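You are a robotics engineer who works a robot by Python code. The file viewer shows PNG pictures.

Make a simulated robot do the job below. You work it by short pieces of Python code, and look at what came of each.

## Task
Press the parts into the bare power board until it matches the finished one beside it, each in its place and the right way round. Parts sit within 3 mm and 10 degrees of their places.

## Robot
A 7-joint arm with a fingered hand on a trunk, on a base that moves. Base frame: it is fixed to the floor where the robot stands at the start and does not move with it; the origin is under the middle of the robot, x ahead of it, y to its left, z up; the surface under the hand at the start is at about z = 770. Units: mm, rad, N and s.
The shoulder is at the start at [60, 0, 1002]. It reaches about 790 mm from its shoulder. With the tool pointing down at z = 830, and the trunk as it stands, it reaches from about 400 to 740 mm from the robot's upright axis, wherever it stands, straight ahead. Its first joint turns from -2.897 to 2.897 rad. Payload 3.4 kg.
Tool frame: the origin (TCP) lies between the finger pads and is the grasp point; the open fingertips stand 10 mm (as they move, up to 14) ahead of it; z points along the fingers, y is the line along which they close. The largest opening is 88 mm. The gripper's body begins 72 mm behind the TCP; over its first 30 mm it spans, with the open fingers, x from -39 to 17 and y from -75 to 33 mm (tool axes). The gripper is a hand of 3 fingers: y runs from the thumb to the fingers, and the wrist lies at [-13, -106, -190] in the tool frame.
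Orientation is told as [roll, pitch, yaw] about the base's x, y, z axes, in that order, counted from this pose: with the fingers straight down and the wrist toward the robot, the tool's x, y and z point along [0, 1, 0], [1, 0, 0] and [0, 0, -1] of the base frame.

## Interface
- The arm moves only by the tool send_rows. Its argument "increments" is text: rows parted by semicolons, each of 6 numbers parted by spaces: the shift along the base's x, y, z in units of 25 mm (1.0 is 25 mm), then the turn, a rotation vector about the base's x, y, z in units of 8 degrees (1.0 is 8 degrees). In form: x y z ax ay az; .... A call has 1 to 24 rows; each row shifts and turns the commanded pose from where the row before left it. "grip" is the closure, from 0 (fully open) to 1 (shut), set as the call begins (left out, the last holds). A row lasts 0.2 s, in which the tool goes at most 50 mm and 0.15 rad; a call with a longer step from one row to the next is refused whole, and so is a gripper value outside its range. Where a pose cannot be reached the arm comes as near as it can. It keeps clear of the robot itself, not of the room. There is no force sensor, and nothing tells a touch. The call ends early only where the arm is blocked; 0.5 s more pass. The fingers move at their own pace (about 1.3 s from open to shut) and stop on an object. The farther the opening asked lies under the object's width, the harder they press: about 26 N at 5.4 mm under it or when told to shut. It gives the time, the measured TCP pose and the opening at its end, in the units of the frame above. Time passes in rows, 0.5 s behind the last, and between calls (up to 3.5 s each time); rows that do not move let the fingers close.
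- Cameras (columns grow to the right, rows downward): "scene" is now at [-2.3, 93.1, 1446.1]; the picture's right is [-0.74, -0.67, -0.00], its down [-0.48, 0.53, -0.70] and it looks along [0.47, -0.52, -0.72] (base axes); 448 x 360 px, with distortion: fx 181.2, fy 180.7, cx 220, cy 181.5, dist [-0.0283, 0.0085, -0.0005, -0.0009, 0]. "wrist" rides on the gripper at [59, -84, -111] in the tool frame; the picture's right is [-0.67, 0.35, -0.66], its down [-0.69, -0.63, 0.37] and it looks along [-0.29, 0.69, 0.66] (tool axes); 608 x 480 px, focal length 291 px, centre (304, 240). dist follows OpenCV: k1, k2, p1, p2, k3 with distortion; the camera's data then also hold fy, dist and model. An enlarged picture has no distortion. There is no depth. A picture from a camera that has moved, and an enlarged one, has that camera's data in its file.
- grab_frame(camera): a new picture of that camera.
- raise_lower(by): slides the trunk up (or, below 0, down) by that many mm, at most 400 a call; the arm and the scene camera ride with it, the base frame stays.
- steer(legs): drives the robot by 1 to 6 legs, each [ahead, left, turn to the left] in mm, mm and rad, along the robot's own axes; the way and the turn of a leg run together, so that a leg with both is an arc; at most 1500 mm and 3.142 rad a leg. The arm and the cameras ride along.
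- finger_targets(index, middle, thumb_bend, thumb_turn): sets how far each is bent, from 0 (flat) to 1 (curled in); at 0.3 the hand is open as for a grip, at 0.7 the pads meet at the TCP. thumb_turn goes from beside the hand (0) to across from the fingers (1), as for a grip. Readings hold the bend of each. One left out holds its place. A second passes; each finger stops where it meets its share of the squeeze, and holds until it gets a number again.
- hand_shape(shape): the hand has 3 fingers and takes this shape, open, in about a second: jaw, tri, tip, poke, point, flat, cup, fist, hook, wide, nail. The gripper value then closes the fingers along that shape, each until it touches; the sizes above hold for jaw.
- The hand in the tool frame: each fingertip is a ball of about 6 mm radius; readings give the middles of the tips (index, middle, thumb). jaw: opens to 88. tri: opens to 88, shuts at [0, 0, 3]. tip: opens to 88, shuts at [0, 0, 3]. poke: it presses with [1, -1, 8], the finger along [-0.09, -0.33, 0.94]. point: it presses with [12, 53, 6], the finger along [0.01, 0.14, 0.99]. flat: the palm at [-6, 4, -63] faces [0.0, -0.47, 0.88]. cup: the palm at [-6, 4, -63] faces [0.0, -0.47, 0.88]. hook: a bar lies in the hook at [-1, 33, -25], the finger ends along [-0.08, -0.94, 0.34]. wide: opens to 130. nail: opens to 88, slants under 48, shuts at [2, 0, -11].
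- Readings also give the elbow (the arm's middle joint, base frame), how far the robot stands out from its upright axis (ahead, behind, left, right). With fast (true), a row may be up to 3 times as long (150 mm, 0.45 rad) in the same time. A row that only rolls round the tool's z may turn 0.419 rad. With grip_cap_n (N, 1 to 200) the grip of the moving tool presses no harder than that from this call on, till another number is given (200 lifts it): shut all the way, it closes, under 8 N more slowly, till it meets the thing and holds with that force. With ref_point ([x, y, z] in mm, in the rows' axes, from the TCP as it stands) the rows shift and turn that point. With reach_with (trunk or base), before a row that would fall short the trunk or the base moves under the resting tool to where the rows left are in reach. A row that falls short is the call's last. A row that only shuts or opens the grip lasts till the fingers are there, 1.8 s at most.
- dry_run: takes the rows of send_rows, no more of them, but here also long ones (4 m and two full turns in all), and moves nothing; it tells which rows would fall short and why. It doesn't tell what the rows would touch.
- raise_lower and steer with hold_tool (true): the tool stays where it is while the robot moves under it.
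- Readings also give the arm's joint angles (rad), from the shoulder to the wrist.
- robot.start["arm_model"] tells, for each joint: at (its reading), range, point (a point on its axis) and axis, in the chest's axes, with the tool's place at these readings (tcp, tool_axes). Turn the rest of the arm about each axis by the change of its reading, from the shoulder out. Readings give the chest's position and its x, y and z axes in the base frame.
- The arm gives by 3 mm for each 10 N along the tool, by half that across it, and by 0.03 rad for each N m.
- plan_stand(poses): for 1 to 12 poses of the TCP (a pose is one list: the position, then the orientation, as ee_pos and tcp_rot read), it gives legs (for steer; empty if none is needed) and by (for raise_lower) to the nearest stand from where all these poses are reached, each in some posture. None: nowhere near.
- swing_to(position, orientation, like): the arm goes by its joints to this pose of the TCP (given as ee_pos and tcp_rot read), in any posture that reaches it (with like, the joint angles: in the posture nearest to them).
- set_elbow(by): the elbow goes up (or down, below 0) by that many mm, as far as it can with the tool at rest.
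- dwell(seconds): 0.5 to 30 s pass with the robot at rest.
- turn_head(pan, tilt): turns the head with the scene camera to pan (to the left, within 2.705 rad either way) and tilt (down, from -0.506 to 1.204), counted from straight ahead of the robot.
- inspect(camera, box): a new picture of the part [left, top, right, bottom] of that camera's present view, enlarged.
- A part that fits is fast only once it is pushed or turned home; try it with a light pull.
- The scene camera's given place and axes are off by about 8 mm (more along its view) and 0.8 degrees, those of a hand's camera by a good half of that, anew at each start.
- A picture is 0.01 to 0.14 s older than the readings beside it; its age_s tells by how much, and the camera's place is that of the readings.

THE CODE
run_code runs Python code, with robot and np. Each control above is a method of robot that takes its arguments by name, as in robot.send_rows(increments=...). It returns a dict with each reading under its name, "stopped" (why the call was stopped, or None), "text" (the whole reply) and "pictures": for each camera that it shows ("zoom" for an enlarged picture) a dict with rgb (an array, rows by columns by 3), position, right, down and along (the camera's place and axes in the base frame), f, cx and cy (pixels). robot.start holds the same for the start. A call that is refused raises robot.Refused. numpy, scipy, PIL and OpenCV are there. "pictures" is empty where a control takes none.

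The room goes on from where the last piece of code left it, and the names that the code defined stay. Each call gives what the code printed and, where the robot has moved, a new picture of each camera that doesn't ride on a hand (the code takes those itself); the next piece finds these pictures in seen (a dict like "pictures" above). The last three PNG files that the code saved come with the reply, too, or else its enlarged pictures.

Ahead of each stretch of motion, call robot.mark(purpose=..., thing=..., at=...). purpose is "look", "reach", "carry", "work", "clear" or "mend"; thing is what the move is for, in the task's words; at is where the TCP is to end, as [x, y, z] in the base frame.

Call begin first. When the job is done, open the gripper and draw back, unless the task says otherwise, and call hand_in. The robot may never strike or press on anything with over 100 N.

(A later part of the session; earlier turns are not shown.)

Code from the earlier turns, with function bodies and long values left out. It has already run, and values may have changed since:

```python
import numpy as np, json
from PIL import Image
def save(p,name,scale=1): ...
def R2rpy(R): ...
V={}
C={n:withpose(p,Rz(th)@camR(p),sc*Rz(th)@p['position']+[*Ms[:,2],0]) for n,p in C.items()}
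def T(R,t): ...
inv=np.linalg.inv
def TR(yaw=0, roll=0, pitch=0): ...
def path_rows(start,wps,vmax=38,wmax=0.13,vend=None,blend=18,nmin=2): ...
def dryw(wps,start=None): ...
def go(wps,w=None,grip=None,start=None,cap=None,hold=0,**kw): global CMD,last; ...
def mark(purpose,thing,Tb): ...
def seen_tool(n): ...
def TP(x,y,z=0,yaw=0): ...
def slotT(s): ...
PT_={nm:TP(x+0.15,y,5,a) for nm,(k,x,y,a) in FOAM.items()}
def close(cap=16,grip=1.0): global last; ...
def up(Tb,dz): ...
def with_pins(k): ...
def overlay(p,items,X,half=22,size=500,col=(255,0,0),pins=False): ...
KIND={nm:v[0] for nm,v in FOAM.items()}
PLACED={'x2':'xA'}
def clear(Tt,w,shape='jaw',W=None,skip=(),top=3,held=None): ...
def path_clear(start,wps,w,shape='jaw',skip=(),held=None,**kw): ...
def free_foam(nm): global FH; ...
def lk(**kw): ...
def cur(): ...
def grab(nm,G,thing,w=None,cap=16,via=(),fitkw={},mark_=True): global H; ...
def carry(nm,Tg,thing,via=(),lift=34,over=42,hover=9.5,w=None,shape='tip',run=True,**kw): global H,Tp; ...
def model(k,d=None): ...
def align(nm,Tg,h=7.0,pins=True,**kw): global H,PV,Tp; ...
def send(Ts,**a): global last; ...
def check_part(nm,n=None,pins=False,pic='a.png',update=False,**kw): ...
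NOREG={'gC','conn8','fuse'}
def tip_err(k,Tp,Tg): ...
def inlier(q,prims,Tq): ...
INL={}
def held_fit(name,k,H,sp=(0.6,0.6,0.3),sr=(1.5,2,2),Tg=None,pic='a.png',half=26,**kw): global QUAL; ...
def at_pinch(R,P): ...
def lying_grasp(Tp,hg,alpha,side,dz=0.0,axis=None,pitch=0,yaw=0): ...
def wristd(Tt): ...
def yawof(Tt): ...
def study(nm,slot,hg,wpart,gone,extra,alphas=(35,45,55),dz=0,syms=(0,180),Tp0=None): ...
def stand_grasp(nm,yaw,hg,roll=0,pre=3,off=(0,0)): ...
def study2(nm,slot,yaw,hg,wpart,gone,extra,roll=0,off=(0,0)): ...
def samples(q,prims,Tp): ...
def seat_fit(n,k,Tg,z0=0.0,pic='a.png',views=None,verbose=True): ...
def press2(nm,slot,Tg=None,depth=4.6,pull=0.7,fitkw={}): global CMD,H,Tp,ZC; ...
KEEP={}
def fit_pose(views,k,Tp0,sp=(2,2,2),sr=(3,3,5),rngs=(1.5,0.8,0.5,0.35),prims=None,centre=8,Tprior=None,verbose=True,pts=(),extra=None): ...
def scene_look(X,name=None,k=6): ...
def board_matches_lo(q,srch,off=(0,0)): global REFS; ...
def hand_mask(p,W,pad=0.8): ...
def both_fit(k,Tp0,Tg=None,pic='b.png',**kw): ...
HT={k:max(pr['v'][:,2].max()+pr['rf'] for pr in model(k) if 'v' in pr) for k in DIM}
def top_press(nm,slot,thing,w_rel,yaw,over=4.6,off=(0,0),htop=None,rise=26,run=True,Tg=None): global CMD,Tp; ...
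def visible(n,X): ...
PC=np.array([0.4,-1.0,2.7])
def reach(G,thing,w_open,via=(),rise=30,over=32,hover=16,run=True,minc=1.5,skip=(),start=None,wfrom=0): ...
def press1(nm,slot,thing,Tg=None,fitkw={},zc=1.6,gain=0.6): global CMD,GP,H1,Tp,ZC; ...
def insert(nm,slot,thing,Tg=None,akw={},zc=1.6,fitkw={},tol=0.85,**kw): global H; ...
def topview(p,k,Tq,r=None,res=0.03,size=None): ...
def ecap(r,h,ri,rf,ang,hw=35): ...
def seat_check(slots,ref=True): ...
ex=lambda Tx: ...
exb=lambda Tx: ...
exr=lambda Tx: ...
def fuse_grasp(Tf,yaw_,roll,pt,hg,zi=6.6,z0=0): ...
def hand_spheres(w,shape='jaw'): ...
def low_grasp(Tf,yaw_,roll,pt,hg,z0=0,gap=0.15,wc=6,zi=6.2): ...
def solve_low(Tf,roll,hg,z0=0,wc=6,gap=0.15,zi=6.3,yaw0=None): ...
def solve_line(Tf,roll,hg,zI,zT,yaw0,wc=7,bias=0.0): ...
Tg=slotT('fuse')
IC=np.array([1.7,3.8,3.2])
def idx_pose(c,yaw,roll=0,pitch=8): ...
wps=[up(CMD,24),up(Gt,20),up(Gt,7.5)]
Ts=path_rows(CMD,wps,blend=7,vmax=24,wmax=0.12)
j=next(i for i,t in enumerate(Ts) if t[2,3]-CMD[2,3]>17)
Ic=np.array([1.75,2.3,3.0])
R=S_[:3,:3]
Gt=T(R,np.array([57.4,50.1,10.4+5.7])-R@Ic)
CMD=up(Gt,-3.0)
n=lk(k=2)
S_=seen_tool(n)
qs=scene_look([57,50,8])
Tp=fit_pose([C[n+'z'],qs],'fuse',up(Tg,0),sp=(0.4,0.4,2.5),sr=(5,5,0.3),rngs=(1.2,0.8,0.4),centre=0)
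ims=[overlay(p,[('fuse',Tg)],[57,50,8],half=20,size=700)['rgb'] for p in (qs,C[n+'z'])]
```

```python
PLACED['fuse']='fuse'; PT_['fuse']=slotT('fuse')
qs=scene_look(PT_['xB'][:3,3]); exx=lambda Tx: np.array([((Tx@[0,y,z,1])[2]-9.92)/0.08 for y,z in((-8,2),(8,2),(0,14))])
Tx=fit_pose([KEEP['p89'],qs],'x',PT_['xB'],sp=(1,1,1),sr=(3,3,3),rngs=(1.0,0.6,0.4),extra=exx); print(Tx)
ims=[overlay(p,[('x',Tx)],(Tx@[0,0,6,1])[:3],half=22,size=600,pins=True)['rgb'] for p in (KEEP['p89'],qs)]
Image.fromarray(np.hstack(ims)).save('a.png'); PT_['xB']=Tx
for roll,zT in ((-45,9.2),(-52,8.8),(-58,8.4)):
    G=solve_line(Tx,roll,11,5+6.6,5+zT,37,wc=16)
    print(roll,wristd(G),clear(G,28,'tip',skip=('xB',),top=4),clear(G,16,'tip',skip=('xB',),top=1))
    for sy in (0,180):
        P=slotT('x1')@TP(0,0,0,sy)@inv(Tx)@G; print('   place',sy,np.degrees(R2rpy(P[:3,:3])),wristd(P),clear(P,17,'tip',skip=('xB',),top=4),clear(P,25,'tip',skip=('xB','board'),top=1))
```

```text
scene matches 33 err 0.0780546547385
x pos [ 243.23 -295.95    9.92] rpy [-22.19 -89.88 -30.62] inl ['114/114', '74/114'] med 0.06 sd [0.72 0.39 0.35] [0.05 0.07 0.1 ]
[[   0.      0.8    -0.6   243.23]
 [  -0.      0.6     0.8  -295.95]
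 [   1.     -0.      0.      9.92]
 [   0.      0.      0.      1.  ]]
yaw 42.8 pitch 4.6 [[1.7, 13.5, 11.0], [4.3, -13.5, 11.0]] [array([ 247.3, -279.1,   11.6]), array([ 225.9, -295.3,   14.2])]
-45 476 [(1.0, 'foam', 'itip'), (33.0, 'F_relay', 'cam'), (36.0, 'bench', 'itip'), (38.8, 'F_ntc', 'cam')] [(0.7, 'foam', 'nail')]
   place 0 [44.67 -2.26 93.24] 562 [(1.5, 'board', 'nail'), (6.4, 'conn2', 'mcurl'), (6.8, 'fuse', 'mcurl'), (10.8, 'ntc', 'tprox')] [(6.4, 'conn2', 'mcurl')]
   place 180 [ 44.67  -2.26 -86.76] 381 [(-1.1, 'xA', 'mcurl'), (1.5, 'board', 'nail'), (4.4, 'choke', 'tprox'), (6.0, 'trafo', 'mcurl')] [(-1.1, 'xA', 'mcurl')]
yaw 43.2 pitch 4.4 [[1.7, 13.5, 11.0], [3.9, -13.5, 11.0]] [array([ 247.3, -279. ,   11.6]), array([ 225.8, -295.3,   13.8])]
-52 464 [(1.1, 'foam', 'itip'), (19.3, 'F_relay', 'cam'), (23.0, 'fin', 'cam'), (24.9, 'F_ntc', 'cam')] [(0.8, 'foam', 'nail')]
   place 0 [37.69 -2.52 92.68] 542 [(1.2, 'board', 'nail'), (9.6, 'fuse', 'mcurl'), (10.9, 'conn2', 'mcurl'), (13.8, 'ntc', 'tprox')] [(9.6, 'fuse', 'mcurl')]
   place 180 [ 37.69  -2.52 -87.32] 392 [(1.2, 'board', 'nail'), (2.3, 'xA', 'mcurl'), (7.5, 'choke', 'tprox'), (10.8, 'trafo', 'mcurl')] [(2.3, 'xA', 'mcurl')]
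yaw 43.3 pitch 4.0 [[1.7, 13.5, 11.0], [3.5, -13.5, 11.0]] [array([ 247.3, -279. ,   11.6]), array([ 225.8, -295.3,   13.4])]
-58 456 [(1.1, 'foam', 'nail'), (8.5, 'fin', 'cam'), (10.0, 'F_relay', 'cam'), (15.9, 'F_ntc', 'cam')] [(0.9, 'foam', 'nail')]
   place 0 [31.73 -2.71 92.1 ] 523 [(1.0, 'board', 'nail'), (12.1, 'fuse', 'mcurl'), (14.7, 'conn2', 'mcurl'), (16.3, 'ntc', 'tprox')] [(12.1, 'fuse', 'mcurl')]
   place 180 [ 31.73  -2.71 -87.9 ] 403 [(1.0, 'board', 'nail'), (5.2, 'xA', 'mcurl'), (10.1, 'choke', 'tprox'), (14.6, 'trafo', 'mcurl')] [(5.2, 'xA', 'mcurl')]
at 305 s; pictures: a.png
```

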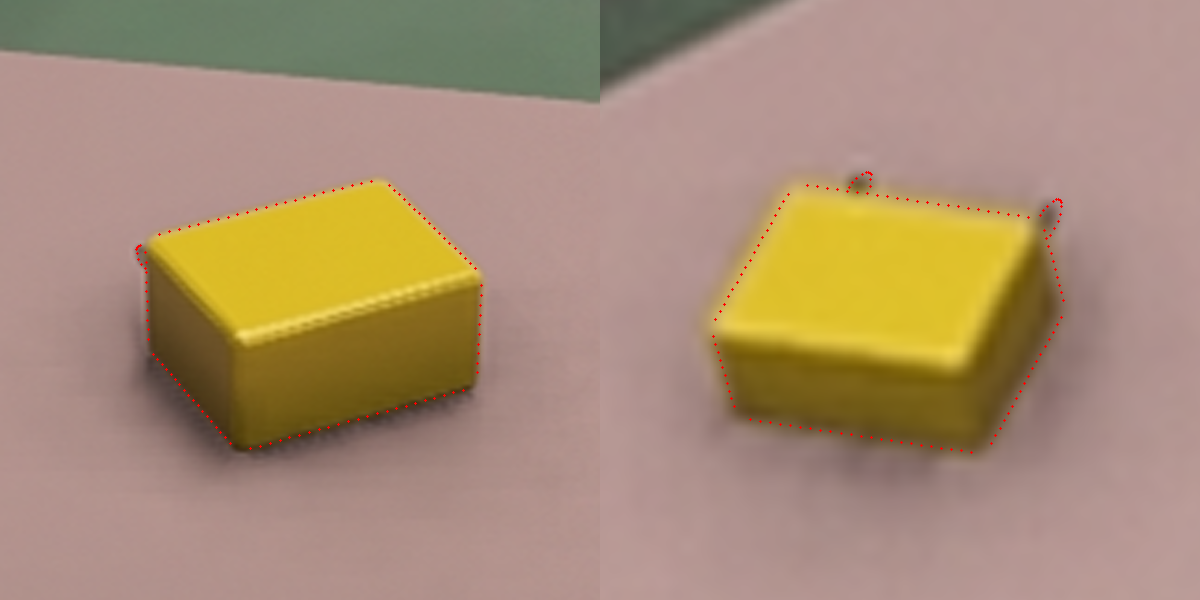

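```python
G=solve_line(PT_['xB'],-56,11,5+6.4,5+8.2,37,wc=16); print(clear(G,28,'tip',skip=('xB',),top=4))
n=reach(G,'second yellow capacitor',28,rise=40,over=40,hover=11,skip=('fuse',))
if n:
    Tx=fit_pose([C[n]],'x',PT_['xB'],sp=(0.5,0.5,0.5),sr=(2,2,2),rngs=(0.8,0.5,0.3),extra=exx)
    save(overlay(C[n],[('x',Tx)],(Tx@[0,0,8,1])[:3],half=40,size=800,pins=True),'a.png'); print(seen_tool(n)[:3,3]-G[:3,3])
```

```text
yaw 42.9 pitch 3.7 [[1.5, 13.5, 11.0], [3.3, -13.5, 11.0]] [array([ 247.3, -279. ,   11.4]), array([ 225.8, -295.3,   13.2])]
[(0.7, 'foam', 'nail'), (12.2, 'F_relay', 'cam'), (12.7, 'fin', 'cam'), (18.1, 'F_ntc', 'cam')]
path [(7.6, 'xB', 'tdist'), (9.0, 'conn2', 'nail'), (11.7, 'foam', 'nail'), (12.8, 'ntc', 'itip')] every row is in reach
t 305.9 stopped None | B [55.9  48.06 55.83] rpy [  3.93   7.16 -98.08] w 0.2 tips [[1.2, 1.3, 3.6], [-8.0, -2.4, -47.9], [-0.8, -6.2, 2.3]] q [-1.147, 1.326, -1.365, 1.332, 0.754, 1.459, 1.784] trunk 1001.4
t 310.8 stopped None | B [ 235.12 -285.46   24.85] rpy [-56.34   2.21  40.17] w 26.6 tips [[-0.1, 19.8, 3.2], [-8.2, -3.8, -39.1], [-0.1, -20.3, 2.7]] q [-0.253, 1.161, -0.853, 1.552, -0.483, -0.602, -0.084] trunk 1001.9
p122 n 0 0 10 ['xB'] err 0.13 sd [0.03 0.07 0.06] tool [ 235.45 -285.     24.71] [-56.29   2.22  40.17] -read [ 0.32  0.46 -0.14] [ 0.04  0.04 -0.01]
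x pos [ 243.73 -295.77    9.97] rpy [149.97 -89.82 157.57] inl ['114/114'] med 0.02 sd [1.26 0.29 0.26] [0.04 0.15 0.18]
[-0.33  0.33 10.39]
at 311 s; pictures: scene, a.png
```

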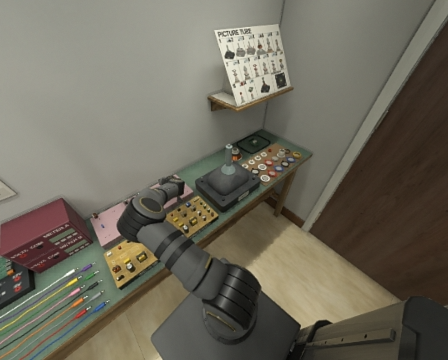

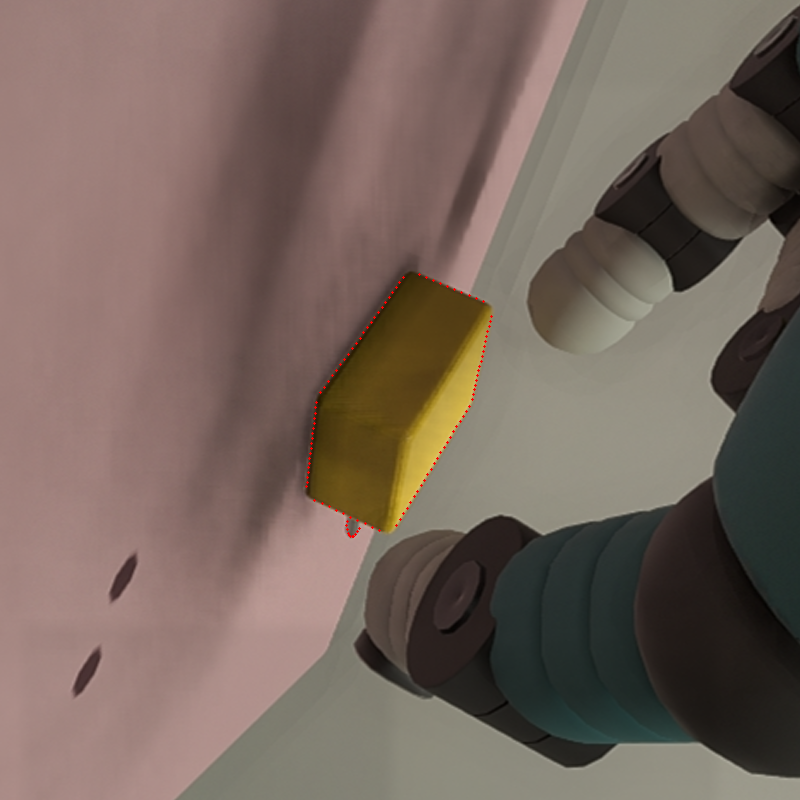

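```python
PT_['xB']=Tx; NOREG.add('xB'); G=solve_line(Tx,-56,10.5,5+6.3,5+8.0,37,wc=16)
go([G],start=seen_tool(cur()),vmax=6,nmin=3); n=lk(k=2,close=False); S_=seen_tool(n); print(S_[:3,3]-G[:3,3],clear(S_,28,'tip',skip=('xB',),top=2))
if (S_-G)[2,3]>0.6: go([G],start=S_,nmin=2)
close(9); n=lk(); S_=seen_tool(n)
Tp=fit_pose([C[n+'z']],'x',Tx,sp=(0.4,1,0.6),sr=(3,3,4),rngs=(1.2,0.8,0.5,0.3)); H=inv(S_)@Tp
tp=V[n]['tips']@S_[:3,:3].T+S_[:3,3]; print('tips in part',(np.c_[tp,np.ones(3)]@inv(Tp).T)[[0,2],:3],S_[:3,3]-G[:3,3])
save(overlay(C[n+'z'],[('x',Tp)],(Tp@[0,0,8,1])[:3],half=24,size=800,pins=True),'a.png')
```

```text
yaw 42.9 pitch 3.3 [[1.3, 13.5, 10.5], [3.1, -13.5, 10.5]] [array([ 248. , -279.2,   11.3]), array([ 226.6, -295.7,   13. ])]
t 312.4 stopped None | B [ 236.66 -285.69   14.85] rpy [-56.29   1.76  40.17] w 26.6 tips [[-0.1, 19.8, 3.2], [-8.2, -3.8, -39.1], [-0.1, -20.3, 2.7]] q [-0.243, 1.192, -0.846, 1.532, -0.45, -0.613, -0.096] trunk 1001.9
p123 n 0 0 10 [] err 0.17 sd [0.03 0.08 0.06] tool [ 236.9  -285.43   14.6 ] [-56.26   1.76  40.16] -read [ 0.24  0.26 -0.26] [ 0.02  0.02 -0.01]
[0.4  0.16 0.43] [(0.9, 'foam', 'nail'), (12.2, 'F_relay', 'cam')]
t 313.9 stopped None | B [ 236.66 -285.69   15.05] rpy [-56.23   1.7   40.06] w 16.4 tips [[-0.3, 14.7, 3.0], [-8.3, -3.1, -46.3], [-0.7, -14.5, 2.2]] q [-0.243, 1.192, -0.846, 1.532, -0.45, -0.613, -0.096] trunk 1001.9
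p124 n 0 0 10 [] err 0.15 sd [0.03 0.07 0.05] tool [ 236.88 -285.42   14.9 ] [-56.23   1.74  40.11] -read [ 0.22  0.27 -0.15] [-0.03  0.03  0.05]
x pos [ 244.65 -294.34   10.19] rpy [-101.65  -89.24   49.92] inl ['76/80'] med 0.03 sd [2.22 0.47 0.44] [0.1  0.45 0.49]
tips in part [[  3.06  14.11   9.63]
 [  4.34 -15.07   9.13]] [0.38 0.17 0.74]
at 314 s; pictures: scene, a.png
```

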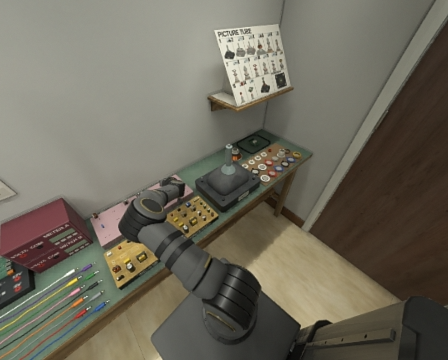

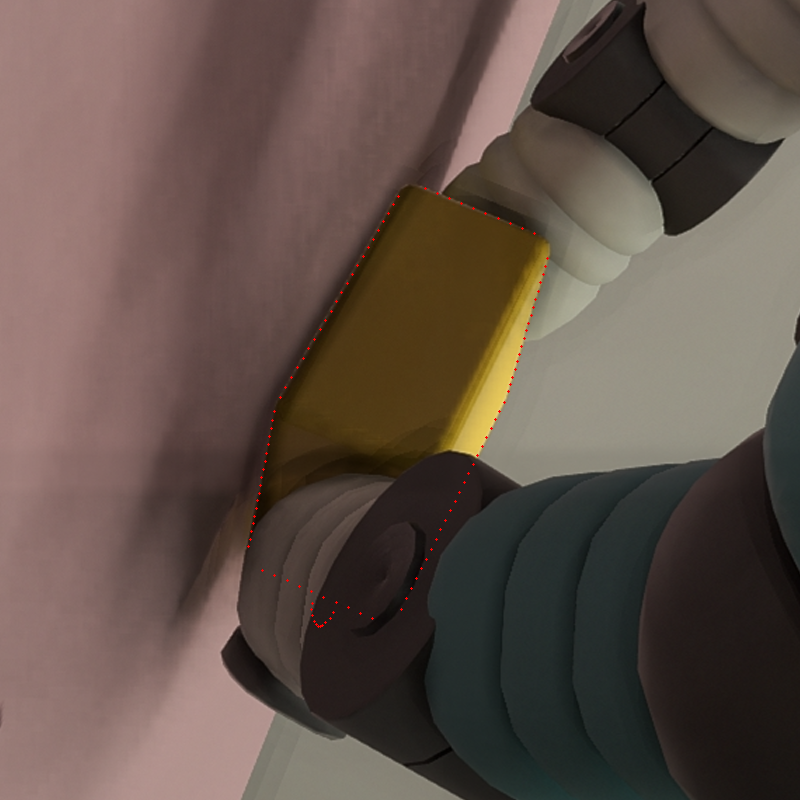

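```python
Tg=slotT('x1'); mark('carry','second yellow capacitor',Tg@inv(H)); go([up(S_,12)],start=up(S_,-0.5),vmax=7); n=lk()
Tp,H2=held_fit(n,'x',H,sp=(0.8,0.8,0.8),sr=(4,4,5)); S_=seen_tool(n)
tp=V[n]['tips']@S_[:3,:3].T+S_[:3,3]; print('tips in part',(np.c_[tp,np.ones(3)]@inv(Tp).T)[[0,2],:3])
```

```text
t 314.9 stopped None | B [ 236.62 -286.19   26.45] rpy [-56.23   1.7   40.06] w 16.1 tips [[-0.3, 14.7, 3.0], [-7.0, -1.5, -48.8], [-0.7, -14.5, 2.2]] q [-0.248, 1.157, -0.848, 1.548, -0.483, -0.604, -0.084] trunk 1001.9
p125 n 0 0 10 [] err 0.14 sd [0.03 0.07 0.06] tool [ 236.69 -285.05   26.28] [-56.23   1.74  40.12] -read [ 0.07  1.15 -0.17] [-0.03  0.03  0.06]
x pos [ 244.19 -293.98   21.66] rpy [-126.94  -89.28   74.69] inl ['77/80'] med 0.02 sd [1.95 0.41 0.39] [0.11 0.49 0.54]
  quality 0.96 in-hand change [ 0.09 -0.22  0.16] [-0.53 -0.27 -0.15]
tips in part [[  2.97  14.26   9.59]
 [  4.33 -14.91   8.81]]
at 315 s; pictures: scene, a.png
```

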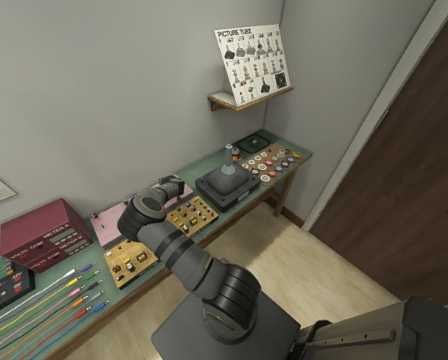

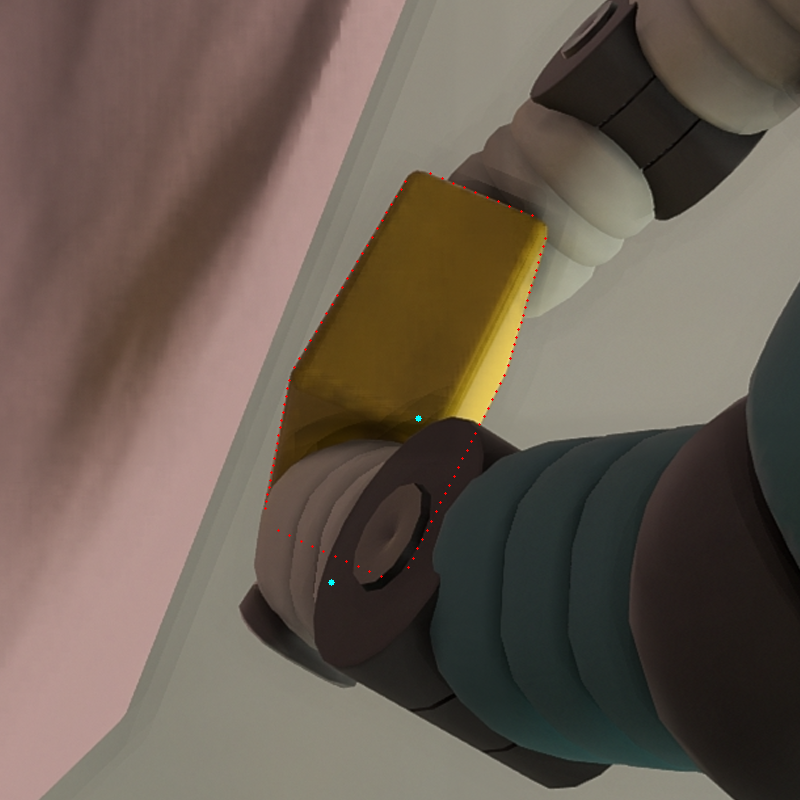

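```python
H=H2; H2=carry('xB',Tg,'second yellow capacitor',lift=26,over=40,hover=10,sp=(0.6,0.6,0.6),sr=(3,3,3))
if H2 is not None: Tq,H3=both_fit('x',Tp,Tg=Tg,sp=(1,1,1))
```

```text
clear [(5.4, 'board', 'held'), (18.3, 'fuse', 'mcurl'), (19.0, 'ntc', 'held'), (20.9, 'relay', 'held')]
every row is in reach
t 319.1 stopped None | B [24.16 50.22 22.72] rpy [34.41 -2.29 91.28] w 16.1 tips [[-0.3, 14.7, 3.0], [-7.0, -1.5, -48.8], [0.0, -13.3, 2.2]] q [-0.274, 1.18, -0.494, 1.056, -2.002, -1.696, 1.496] trunk 1002.1
p126 n 222 0 1 [] err 0.12 sd [0.04 0.04 0.03] tool [25.25 50.21 22.2 ] [34.44 -2.25 91.28] -read [ 1.1  -0.01 -0.52] [-0.04  0.03 -0.  ]
x pos [20.53 50.85 10.69] rpy [0.1  0.19 0.7 ] inl ['68/73'] med 0.02 sd [1.95 0.53 0.41] [0.09 0.39 0.43]
  quality 0.93 in-hand change [0.04 0.17 0.09] [ 0.23 -0.11  0.55]
  pin tips minus holes [[-0.58, -0.14, 4.7], [-0.4, -0.14, 4.67]]
scene matches 32 err 0.08248819266671731
x pos [20.53 50.74 10.76] rpy [-0.44  0.27  0.78] inl ['67/72', '42/80'] med 0.04 sd [1.1  0.51 0.35] [0.05 0.14 0.13]
  pin tips minus holes [[-0.6, -0.31, 4.7], [-0.4, -0.31, 4.82]]
at 319 s; pictures: scene, a.png, b.png
```

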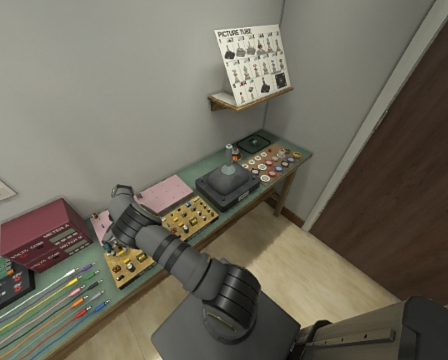

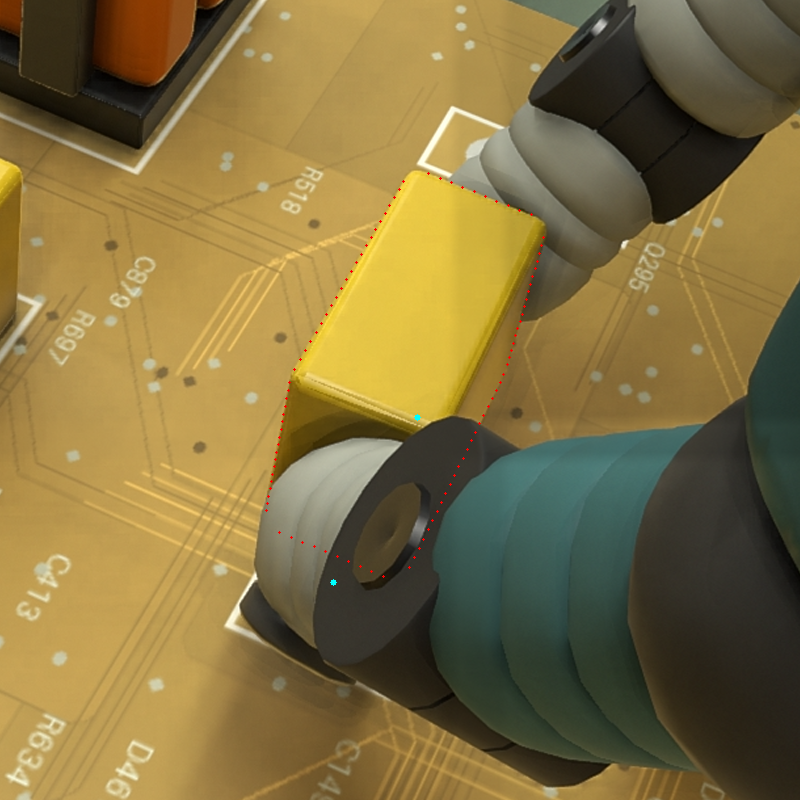

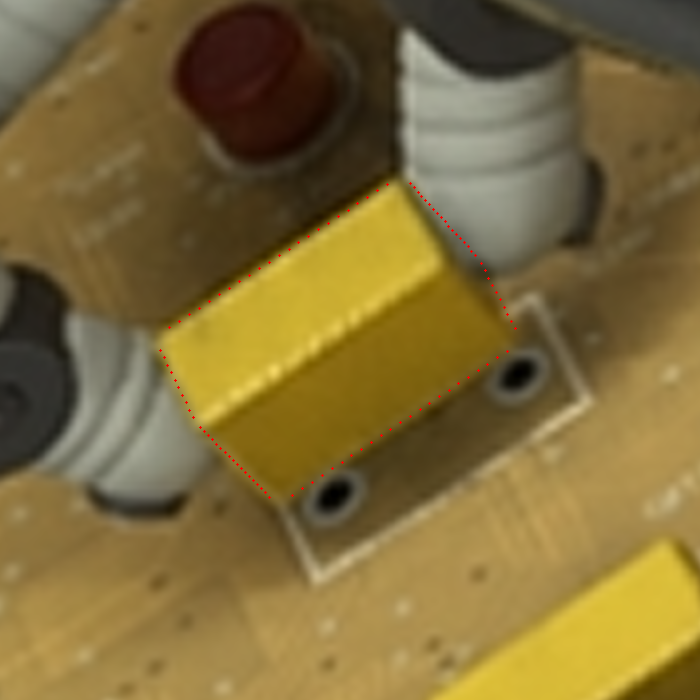

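```python
H=H3; n=cur(); INL['x']=0.9
for i in range(3):
    H=align('xB',Tg,h=7.3)
    if tip_err('x',Tp,Tg)<0.8 and QUAL>0.8: break
else: raise SystemExit
ok=press1('xB','x1','second yellow capacitor',zc=1.0,gain=0.7,fitkw=dict(sr=(2,4,2))); print(ok,(seen_tool(cur())-CMD)[:3,3])
Tq,_=both_fit('x',Tp,Tg=Tg,sp=(0.6,0.6,1.5),prims=model('x'))
```

```text
t 320.0 stopped None | B [25.26 50.25 19.22] rpy [34.18 -2.52 90.42] w 16.1 tips [[-0.3, 14.7, 3.0], [-7.0, -1.5, -48.8], [0.0, -13.3, 2.2]] q [-0.272, 1.176, -0.492, 1.072, -1.991, -1.681, 1.487] trunk 1002.1
p127 n 222 0 1 [] err 0.12 sd [0.04 0.04 0.03] tool [26.   50.24 19.65] [34.09 -2.54 90.44] -read [ 0.74 -0.    0.43] [ 0.03 -0.08  0.02]
x pos [21.37 50.88  8.17] rpy [-0.13 -0.2  -0.07] inl ['71/72'] med 0.01 sd [0.58 0.37 0.3 ] [0.05 0.17 0.17]
  quality 0.99 in-hand change [ 0.02 -0.02 -0.01] [ 0.02 -0.13  0.  ]
  pin tips minus holes [[0.4, -0.14, 2.16], [0.39, -0.14, 2.19]]
t 321.2 stopped None | B [24.07 51.02 14.62] rpy [34.41 -2.92 90.37] w 16.1 tips [[-0.3, 14.7, 3.0], [-7.0, -1.5, -48.8], [1.0, -13.4, 2.4]] q [-0.265, 1.196, -0.487, 1.058, -1.986, -1.681, 1.487] trunk 1002.2
p128 n 206 0 0 [] err 0.09 sd [0.05 0.04 0.03] tool [25.52 50.68 14.3 ] [34.47 -2.89 90.4 ] -read [ 1.45 -0.33 -0.32] [-0.02  0.07  0.04]
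x pos [21.04 51.48  3.66] rpy [ 0.41 -0.96 -0.06] inl ['68/69'] med 0.01 sd [1.45 0.45 0.39] [0.09 0.36 0.4 ]
  quality 0.99 in-hand change [0.22 0.09 0.8 ] [ 0.19 -1.14  0.03]
  pin tips minus holes [[0.15, 0.52, -2.28], [0.14, 0.52, -2.39]]
True [-0.25  0.37  1.84]
scene matches 24 err 0.08494842545232859
x pos [21.06 51.33  3.79] rpy [ 0.08 -0.92 -0.  ] inl ['68/69', '53/81'] med 0.03 sd [1.06 0.42 0.35] [0.05 0.13 0.13]
  pin tips minus holes [[0.15, 0.34, -2.2], [0.15, 0.34, -2.22]]
at 321 s; pictures: scene, a.png, b.png
```

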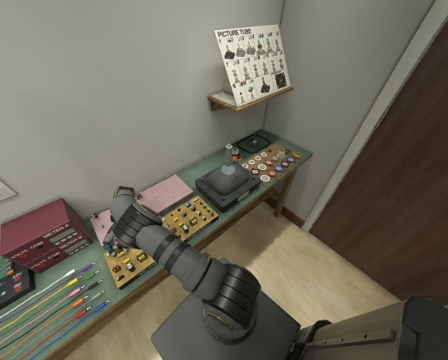

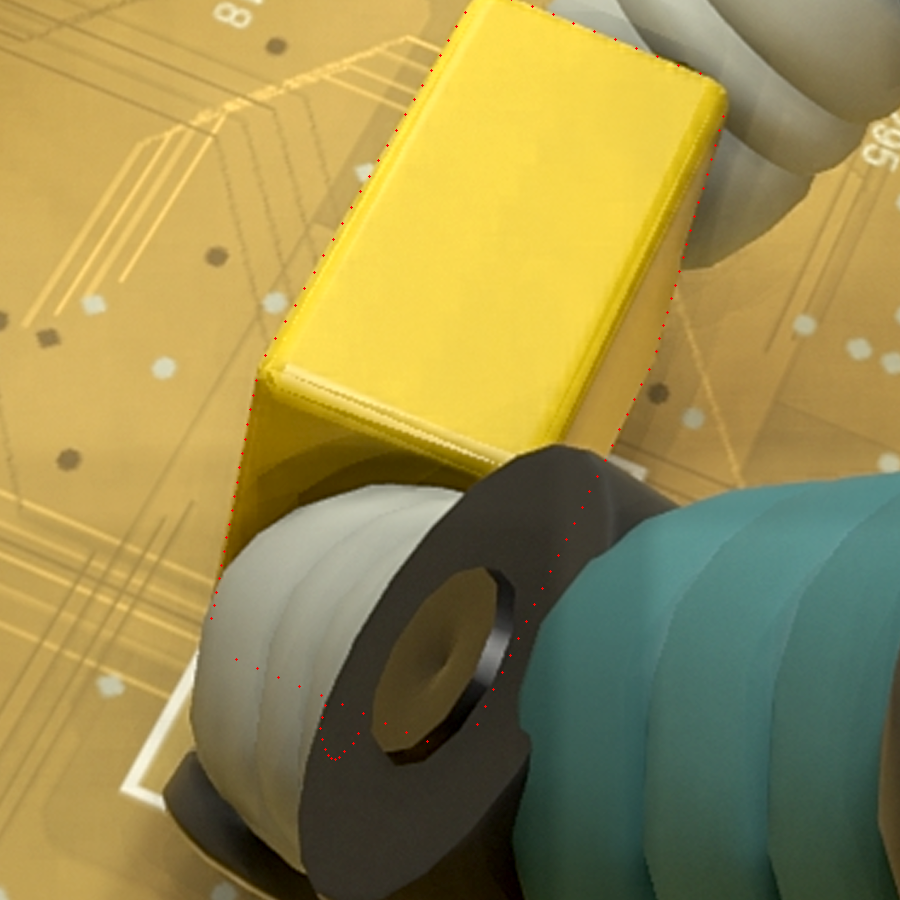

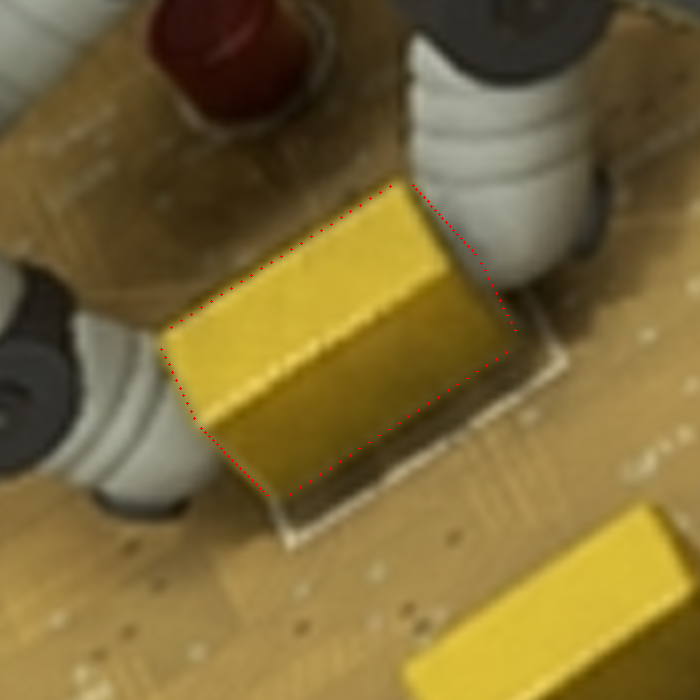

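```python
def top_idx(nm,slot,thing,w_rel,yaw,roll=0,pitch=6,proud=4.0,over=3.2,off=(0,0),rise=None,h=None,hg=9):
    global CMD,Tp,Gt
    k=KIND[nm]; Tg=slotT(slot); h=HT[k] if h is None else h; c=(Tg@[off[0],off[1],h,1])[:3]; S0_=CMD.copy(); Sn=seen_tool(cur())
    Gt=idx_pose(c,yaw,roll,pitch); rise=h-hg+16 if rise is None else rise; base=T(S0_[:3,:3],np.r_[S0_[:2,3],Sn[2,3]])
    wps=[up(base,rise),up(Gt,proud+13),up(Gt,proud+4.5)]
    print(clear(Sn,w_rel,'tip',skip=(nm,'board'),top=2),path_clear(up(base,2),wps[:1],w_rel,'tip',skip=(nm,))[:2],clear(up(Gt,-1),0,'tip',skip=(nm,)),dryw(wps+[up(Gt,-over)],start=base))
    mark('clear',thing,wps[0]); send([S0_,up(base,-0.8),base,base,base],grip=1-w_rel/88); mark('reach',thing+' (top)',Gt)
    Ts=path_rows(base,wps,blend=6,vmax=24,wmax=0.12); j=next(i for i,t in enumerate(Ts) if t[2,3]-base[2,3]>rise-5)
    send(Ts[:j+1]); send(Ts[j:],grip=1.0,grip_cap_n=5); n=lk(k=2); S_=seen_tool(n)
    Ic=0.5*(V[n]['tips'][0]+IC); R=S_[:3,:3]; Gt=T(R,c+[0,0,5.7]-R@Ic)
    Tq,ql=seat_fit(n,k,Tg,z0=proud-0.6,pic='b.png'); e=inv(Tg)@Tq
    if np.abs(e[:2,3]).max()>1.2 or np.degrees(np.arccos(e[2,2]))>8 or e[2,3]>6: print('NOT PRESSED'); CMD=S_; return False
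    mark('work',thing,Gt); zs=list(np.linspace(proud+2.5,-over,int(np.ceil((proud+2.5+over)/2.0))+1)); send([S_]+[up(Gt,z) for z in zs+[-over]]); CMD=up(Gt,-over); n=lk(k=2)
    Tp,ql=seat_fit(n,k,Tg); print('hand above command',(seen_tool(n)-CMD)[:3,3].round(2))
    if abs((inv(Tg)@Tp)[2,3])<0.6: PLACED[slot]=nm; PT_[nm]=Tg.copy(); return True
print(top_idx('xB','x1','second yellow capacitor',25,90,roll=0,proud=3.8))
```

```text
[(11.5, 'fuse', 'mcurl'), (14.4, 'conn2', 'mcurl')] [(8.2, 'board', 'nail'), (16.9, 'fuse', 'mcurl')] [(14.3, 'board', 'nail'), (25.6, 'fuse', 'itip'), (26.6, 'xA', 'tdist')] every row is in reach
t 322.7 stopped None | B [24.11 50.62 14.32] rpy [34.41 -2.8  90.42] w 24.6 tips [[0.5, 18.4, 3.1], [-7.1, -1.4, -41.9], [0.2, -17.3, 2.3]] q [-0.265, 1.194, -0.487, 1.059, -1.986, -1.681, 1.485] trunk 1002.1
t 323.9 stopped None | B [26.53 50.5  36.92] rpy [33.37 -2.52 90.54] w 25.2 tips [[0.5, 18.4, 3.1], [-7.1, -3.0, -40.2], [-0.1, -19.1, 2.5]] q [-0.286, 1.124, -0.504, 1.107, -1.998, -1.688, 1.489] trunk 1002.1
t 325.9 stopped None | B [21.   47.85 33.51] rpy [-0.09  5.85 89.96] w 0.0 tips [[0.2, 2.0, 3.6], [-6.6, -3.0, -43.0], [-0.4, -6.1, 2.0]] q [-0.6, 0.698, -0.627, 1.758, -1.988, -1.044, 1.045] trunk 1002.1
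p129 n 280 0 5 [] err 0.08 sd [0.04 0.05 0.03] tool [21.77 48.56 33.67] [-0.05  5.9  90.01] -read [0.76 0.72 0.16] [-0.05  0.04  0.05]
SEAT x [ 0.08 -0.    4.15] [0.12 0.4  0.58] quality 0.90
t 327.9 stopped None | B [21.84 48.45 26.12] rpy [-0.2   5.79 89.96] w 0.0 tips [[1.9, 0.8, 3.1], [-6.7, -3.1, -47.4], [-0.4, -7.1, 2.7]] q [-0.588, 0.719, -0.614, 1.754, -1.969, -1.037, 1.028] trunk 1002.3
p130 n 266 0 5 [] err 0.09 sd [0.04 0.05 0.03] tool [22.2  48.78 25.78] [-0.09  5.73 90.  ] -read [ 0.36  0.34 -0.33] [0.06 0.11 0.03]
SEAT x [-0.09  0.05 -0.  ] [-0.15 -0.26  2.62] quality 1.00
hand above command [0.25 0.32 3.7 ]
True
at 328 s; pictures: scene, b.png, a.png
```

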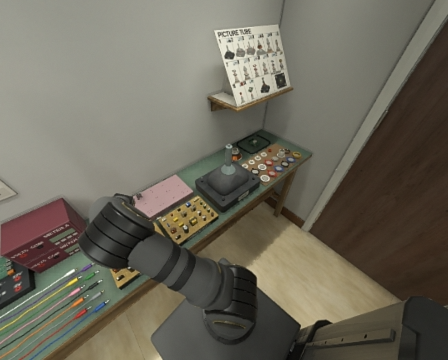

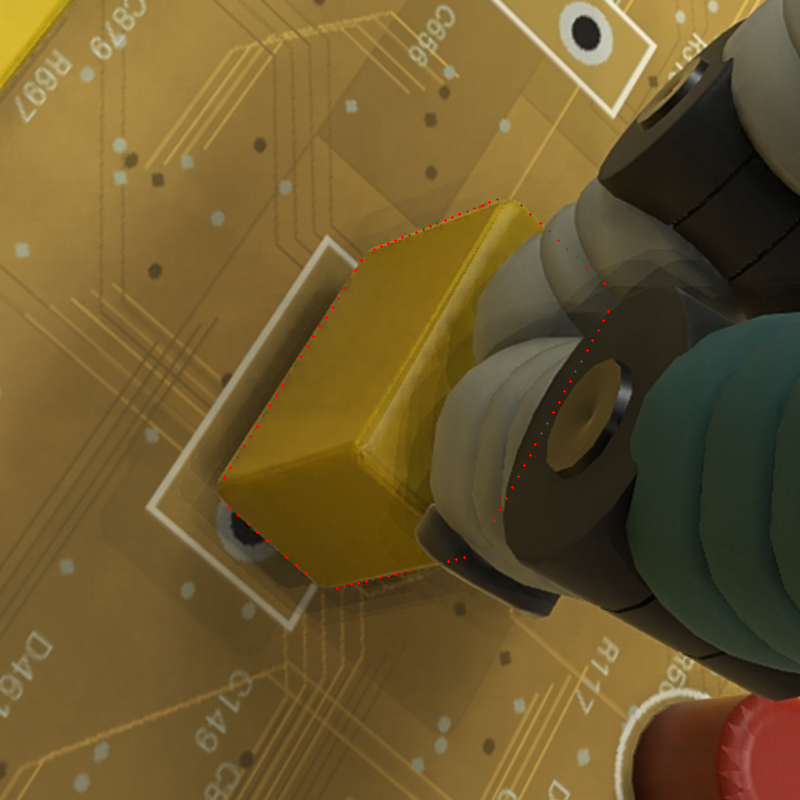

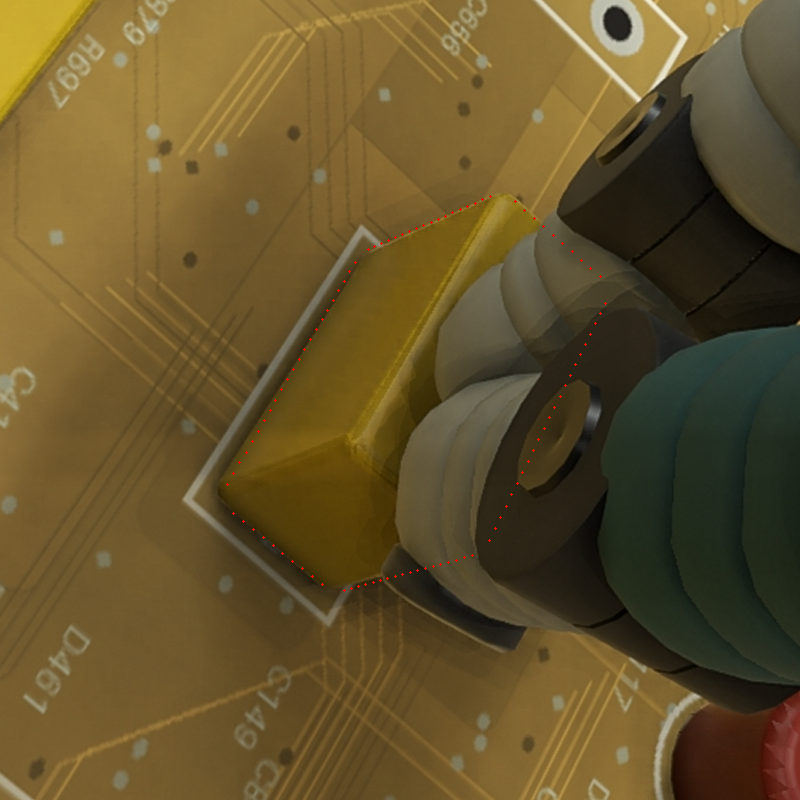

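```python
for yaw,roll,hg in [(90,-12,11.5),(90,-20,11.5),(90,-30,11.5),(90,-20,10.5),(-90,25,11.5)]:
    print(roll,hg,end=' '); study2('mov','mov',yaw,hg,5.4,(),(),roll)
```

```text
-12 11.5 mov mov pick 90 546 [(1.8, 'foam', 'nail'), (22.5, 'meters', 'iprox')] | place 89 378 [(1.6, 'xB', 'tIP'), (1.9, 'board', 'nail'), (20.2, 'xA', 'tprox')]
-20 11.5 mov mov pick 90 521 [(1.7, 'foam', 'nail'), (22.3, 'meters', 'iprox')] | place 89 355 [(1.6, 'xB', 'tIP'), (1.8, 'board', 'nail'), (18.2, 'xA', 'tprox')]
-30 11.5 mov mov pick 90 493 [(1.8, 'foam', 'nail'), (22.1, 'meters', 'iprox')] | place 90 328 [(1.7, 'xB', 'tIP'), (1.9, 'board', 'nail'), (15.3, 'xA', 'tprox')]
-20 10.5 mov mov pick 90 521 [(0.7, 'foam', 'nail'), (22.3, 'meters', 'iprox')] | place 89 355 [(0.8, 'board', 'nail'), (1.0, 'xB', 'tIP'), (17.8, 'xA', 'tprox')]
25 11.5 mov mov pick -90 577 [(-19.6, 'meters', 'cam'), (1.6, 'foam', 'nail')] | place -93 456 [(1.7, 'board', 'nail'), (1.9, 'xB', 'imid'), (7.3, 'choke', 'mcurl')]
at 328 s; pictures: none, as the robot has not moved
```

```python
G=stand_grasp('mov',90,11.8,-12)
n=reach(G,'blue varistor',16,rise=24,over=30,hover=14,skip=('xB',))
if n:
    Tq=check_part('mov',n); save(C[n],'c.png'); KEEP[n]=dict(C[n])
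```

```text
path [(7.5, 'mov', 'tdist'), (16.1, 'foam', 'nail'), (22.4, 'meters', 'iprox'), (22.7, 'board', 'itip')] every row is in reach
t 329.0 stopped None | B [41.44 50.41 45.23] rpy [-1.29  5.22 89.85] w 0.0 tips [[2.6, 1.9, 2.7], [-6.7, -3.1, -47.4], [-0.6, -6.8, 2.2]] q [-0.574, 0.717, -0.628, 1.677, -1.991, -1.075, 1.07] trunk 1002.6
t 330.7 stopped None | B [195.64  70.66  35.1 ] rpy [-12.    -2.86  89.11] w 16.3 tips [[-0.3, 13.5, 2.8], [-6.8, -2.6, -39.3], [-0.1, -14.2, 2.9]] q [-0.262, 1.189, -0.531, 0.86, -1.829, -1.147, 1.161] trunk 1002.6
p131 n 0 0 9 ['mov', 'bB'] err 0.36 sd [0.1  0.12 0.12] tool [195.92  70.33  33.74] [-11.93  -2.87  88.98] -read [ 0.28 -0.33 -1.36] [ 0.01  0.07 -0.12]
mov pos [195.18  70.08   5.  ] rpy [ 0.05  0.04 -0.73] inl ['49/68'] med 0.03 sd [0.79 0.88 1.33] [0.21 0.25 0.27]
at 331 s; pictures: scene, a.png, c.png
```

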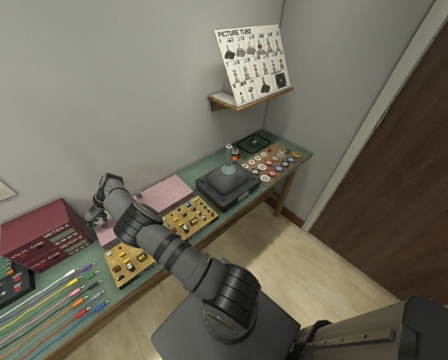

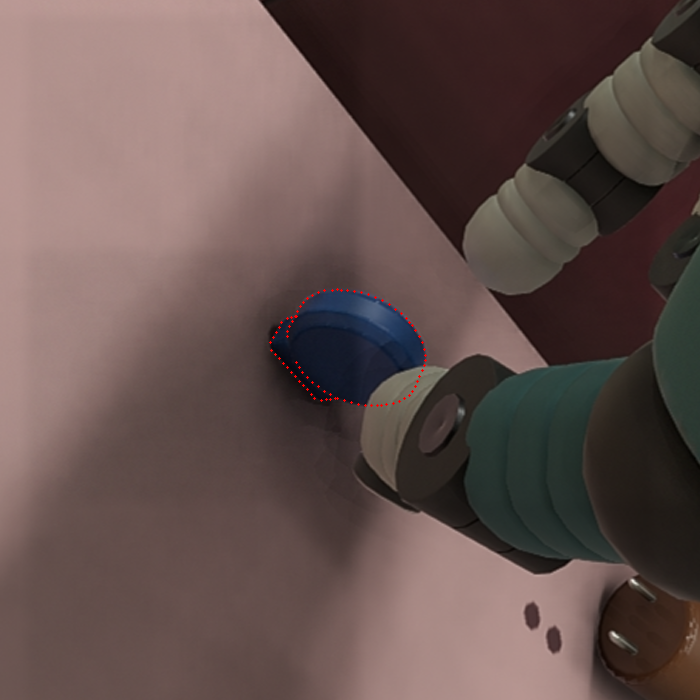

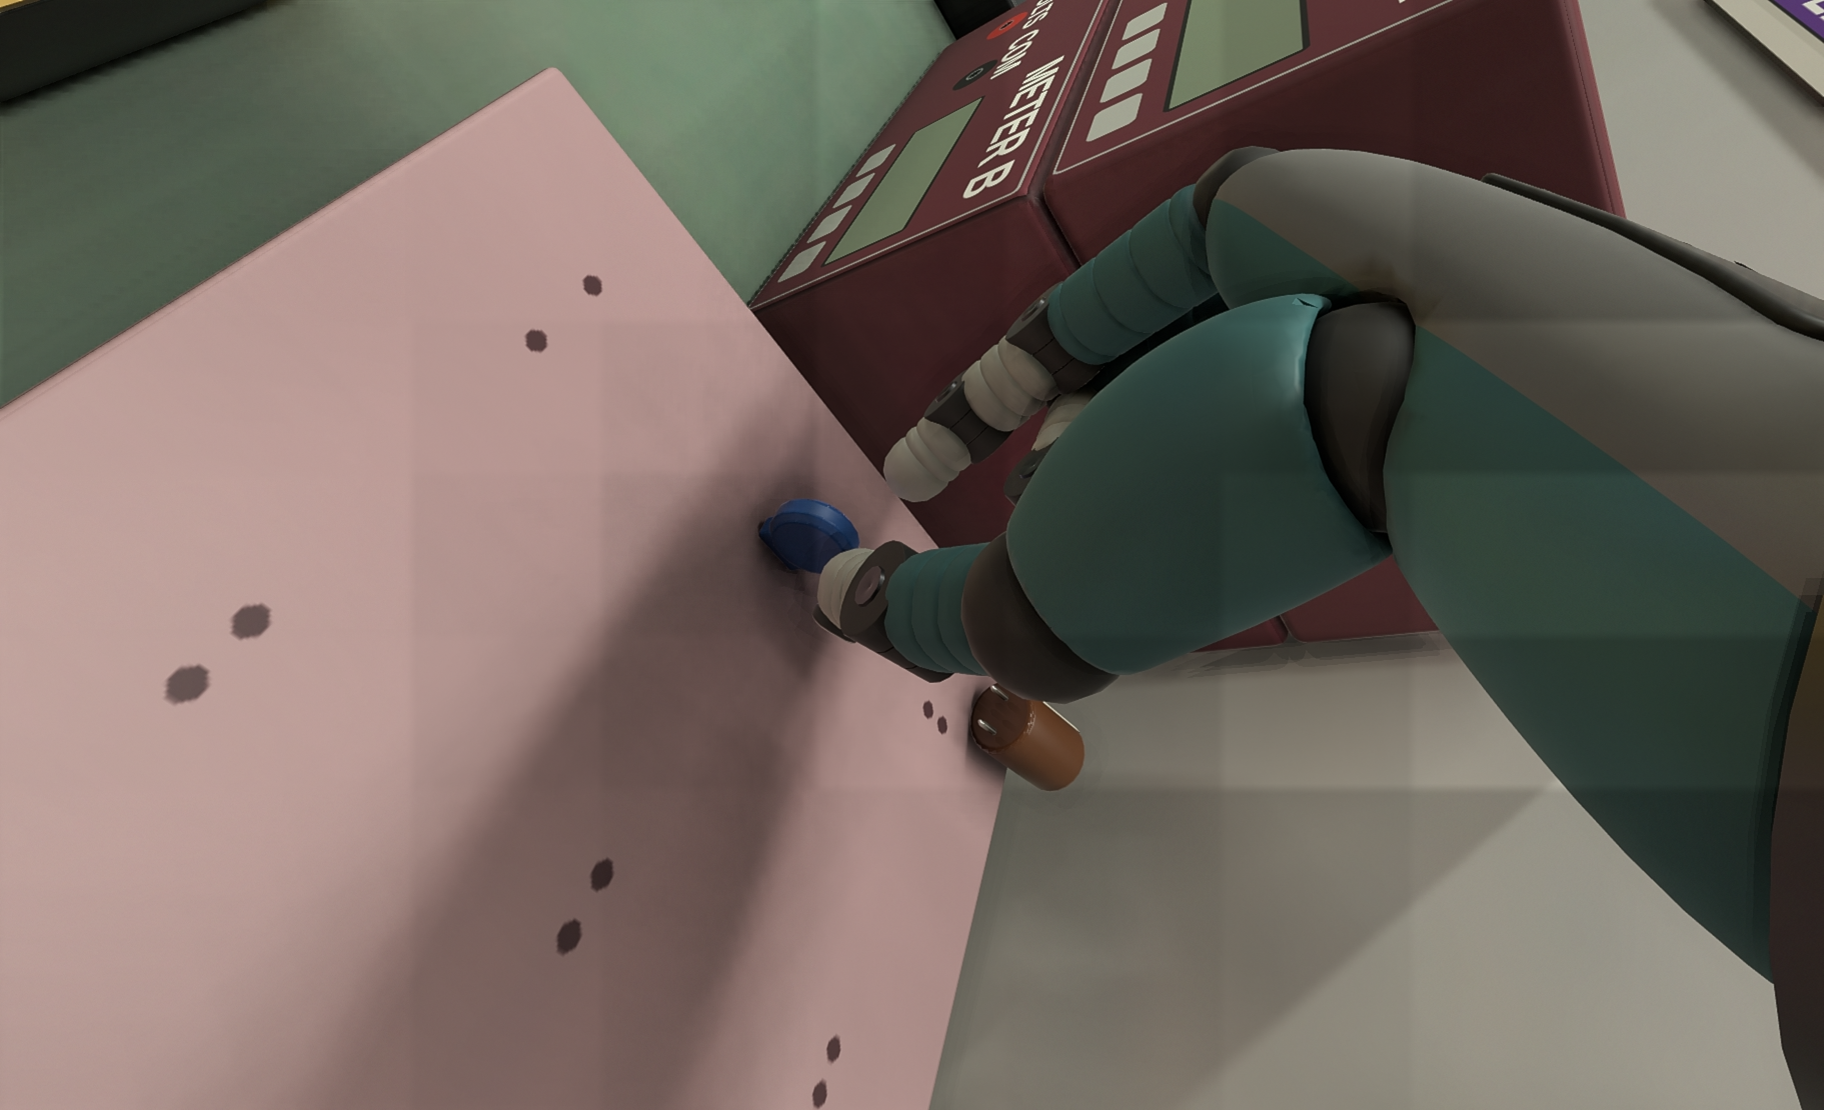

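```python
NOREG.add('mov'); Tg=slotT('mov')
Tp=grab('mov',G,'blue varistor',cap=9)
print('pinch in part',(inv(H)@np.r_[PC,1])[:3]); KEEP[cur()]=dict(C[cur()])
if abs((inv(H)@np.r_[PC,1])[0])<1.5 and 9.5<(inv(H)@np.r_[PC,1])[2]<13.5:
    H2=carry('mov',Tg,'blue varistor',lift=28,over=34,hover=9.5,sp=(0.8,0.8,0.6),sr=(4,4,4),prims=with_pins('mov'))
    if H2 is not None:
        try: Tq,H3=both_fit('mov',Tp,Tg=Tg)
        except Exception as e_: H3=H2; print('no scene view')
```

```text
t 331.8 stopped None | B [194.71  69.14  18.5 ] rpy [-11.83  -2.98  88.88] w 16.3 tips [[-0.3, 13.5, 2.8], [-6.8, -2.6, -39.3], [-0.1, -14.2, 2.9]] q [-0.26, 1.213, -0.52, 0.867, -1.815, -1.126, 1.136] trunk 1002.6
t 333.5 stopped None | B [194.66  69.64  19.  ] rpy [-11.95  -2.98  89.05] w 0.0 tips [[1.5, 3.2, 3.2], [-7.1, -3.4, -46.0], [0.2, -10.0, 3.0]] q [-0.26, 1.211, -0.52, 0.866, -1.815, -1.127, 1.136] trunk 1002.6
p132 n 0 0 9 ['bB'] err 0.41 sd [0.08 0.1  0.11] tool [194.91  71.04  19.04] [-11.95  -2.99  88.97] -read [0.25 1.39 0.04] [ 0.01 -0.   -0.08]
mov pos [195.58  69.52   4.98] rpy [1.66 1.18 3.42] inl ['27/44'] med 0.09 sd [1.38 1.38 2.63] [0.18 0.27 0.19]
  part in tool [ 2.21 -2.23 13.81] u [-0.23  0.02 -0.97] y [0.08 1.   0.01]
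pinch in part [-0.71  1.01 11.25]
clear [(3.5, 'board', 'held'), (5.9, 'foam', 'held'), (11.8, 'xB', 'tIP'), (14.2, 'conn2', 'held')]
every row is in reach
t 336.0 stopped None | B [18.2  89.5  23.31] rpy [-13.26  -1.54  85.38] w 0.0 tips [[1.1, 2.6, 3.6], [-7.2, -1.8, -50.6], [0.1, -9.4, 2.2]] q [-0.604, 0.581, -0.473, 1.993, -1.602, -0.744, 0.663] trunk 1002.6
p133 n 149 0 4 [] err 0.14 sd [0.03 0.04 0.03] tool [17.67 90.91 23.05] [-13.28  -1.5   85.34] -read [-0.53  1.41 -0.26] [-0.05 -0.01 -0.04]
mov pos [19.2  88.15  8.83] rpy [-0.91 -3.27 -0.09] inl ['47/60'] med 0.08 sd [1.17 1.36 2.5 ] [0.35 0.41 0.46]
  quality 0.75 in-hand change [ 0.66 -0.81 -0.22] [-0.98 -3.24  0.16]
  pin tips minus holes [[0.53, -0.95, 3.06], [0.54, -0.94, 2.63]]
scene matches 0 err None
mov pos [19.24 88.16  8.8 ] rpy [-0.67 -3.72 -0.34] inl ['47/60', '2/50'] med 0.07 sd [0.95 1.11 2.15] [0.29 0.35 0.4 ]
  pin tips minus holes [[0.62, -0.94, 3.06], [0.64, -0.89, 2.57]]
at 336 s; pictures: scene, a.png, b.png
```

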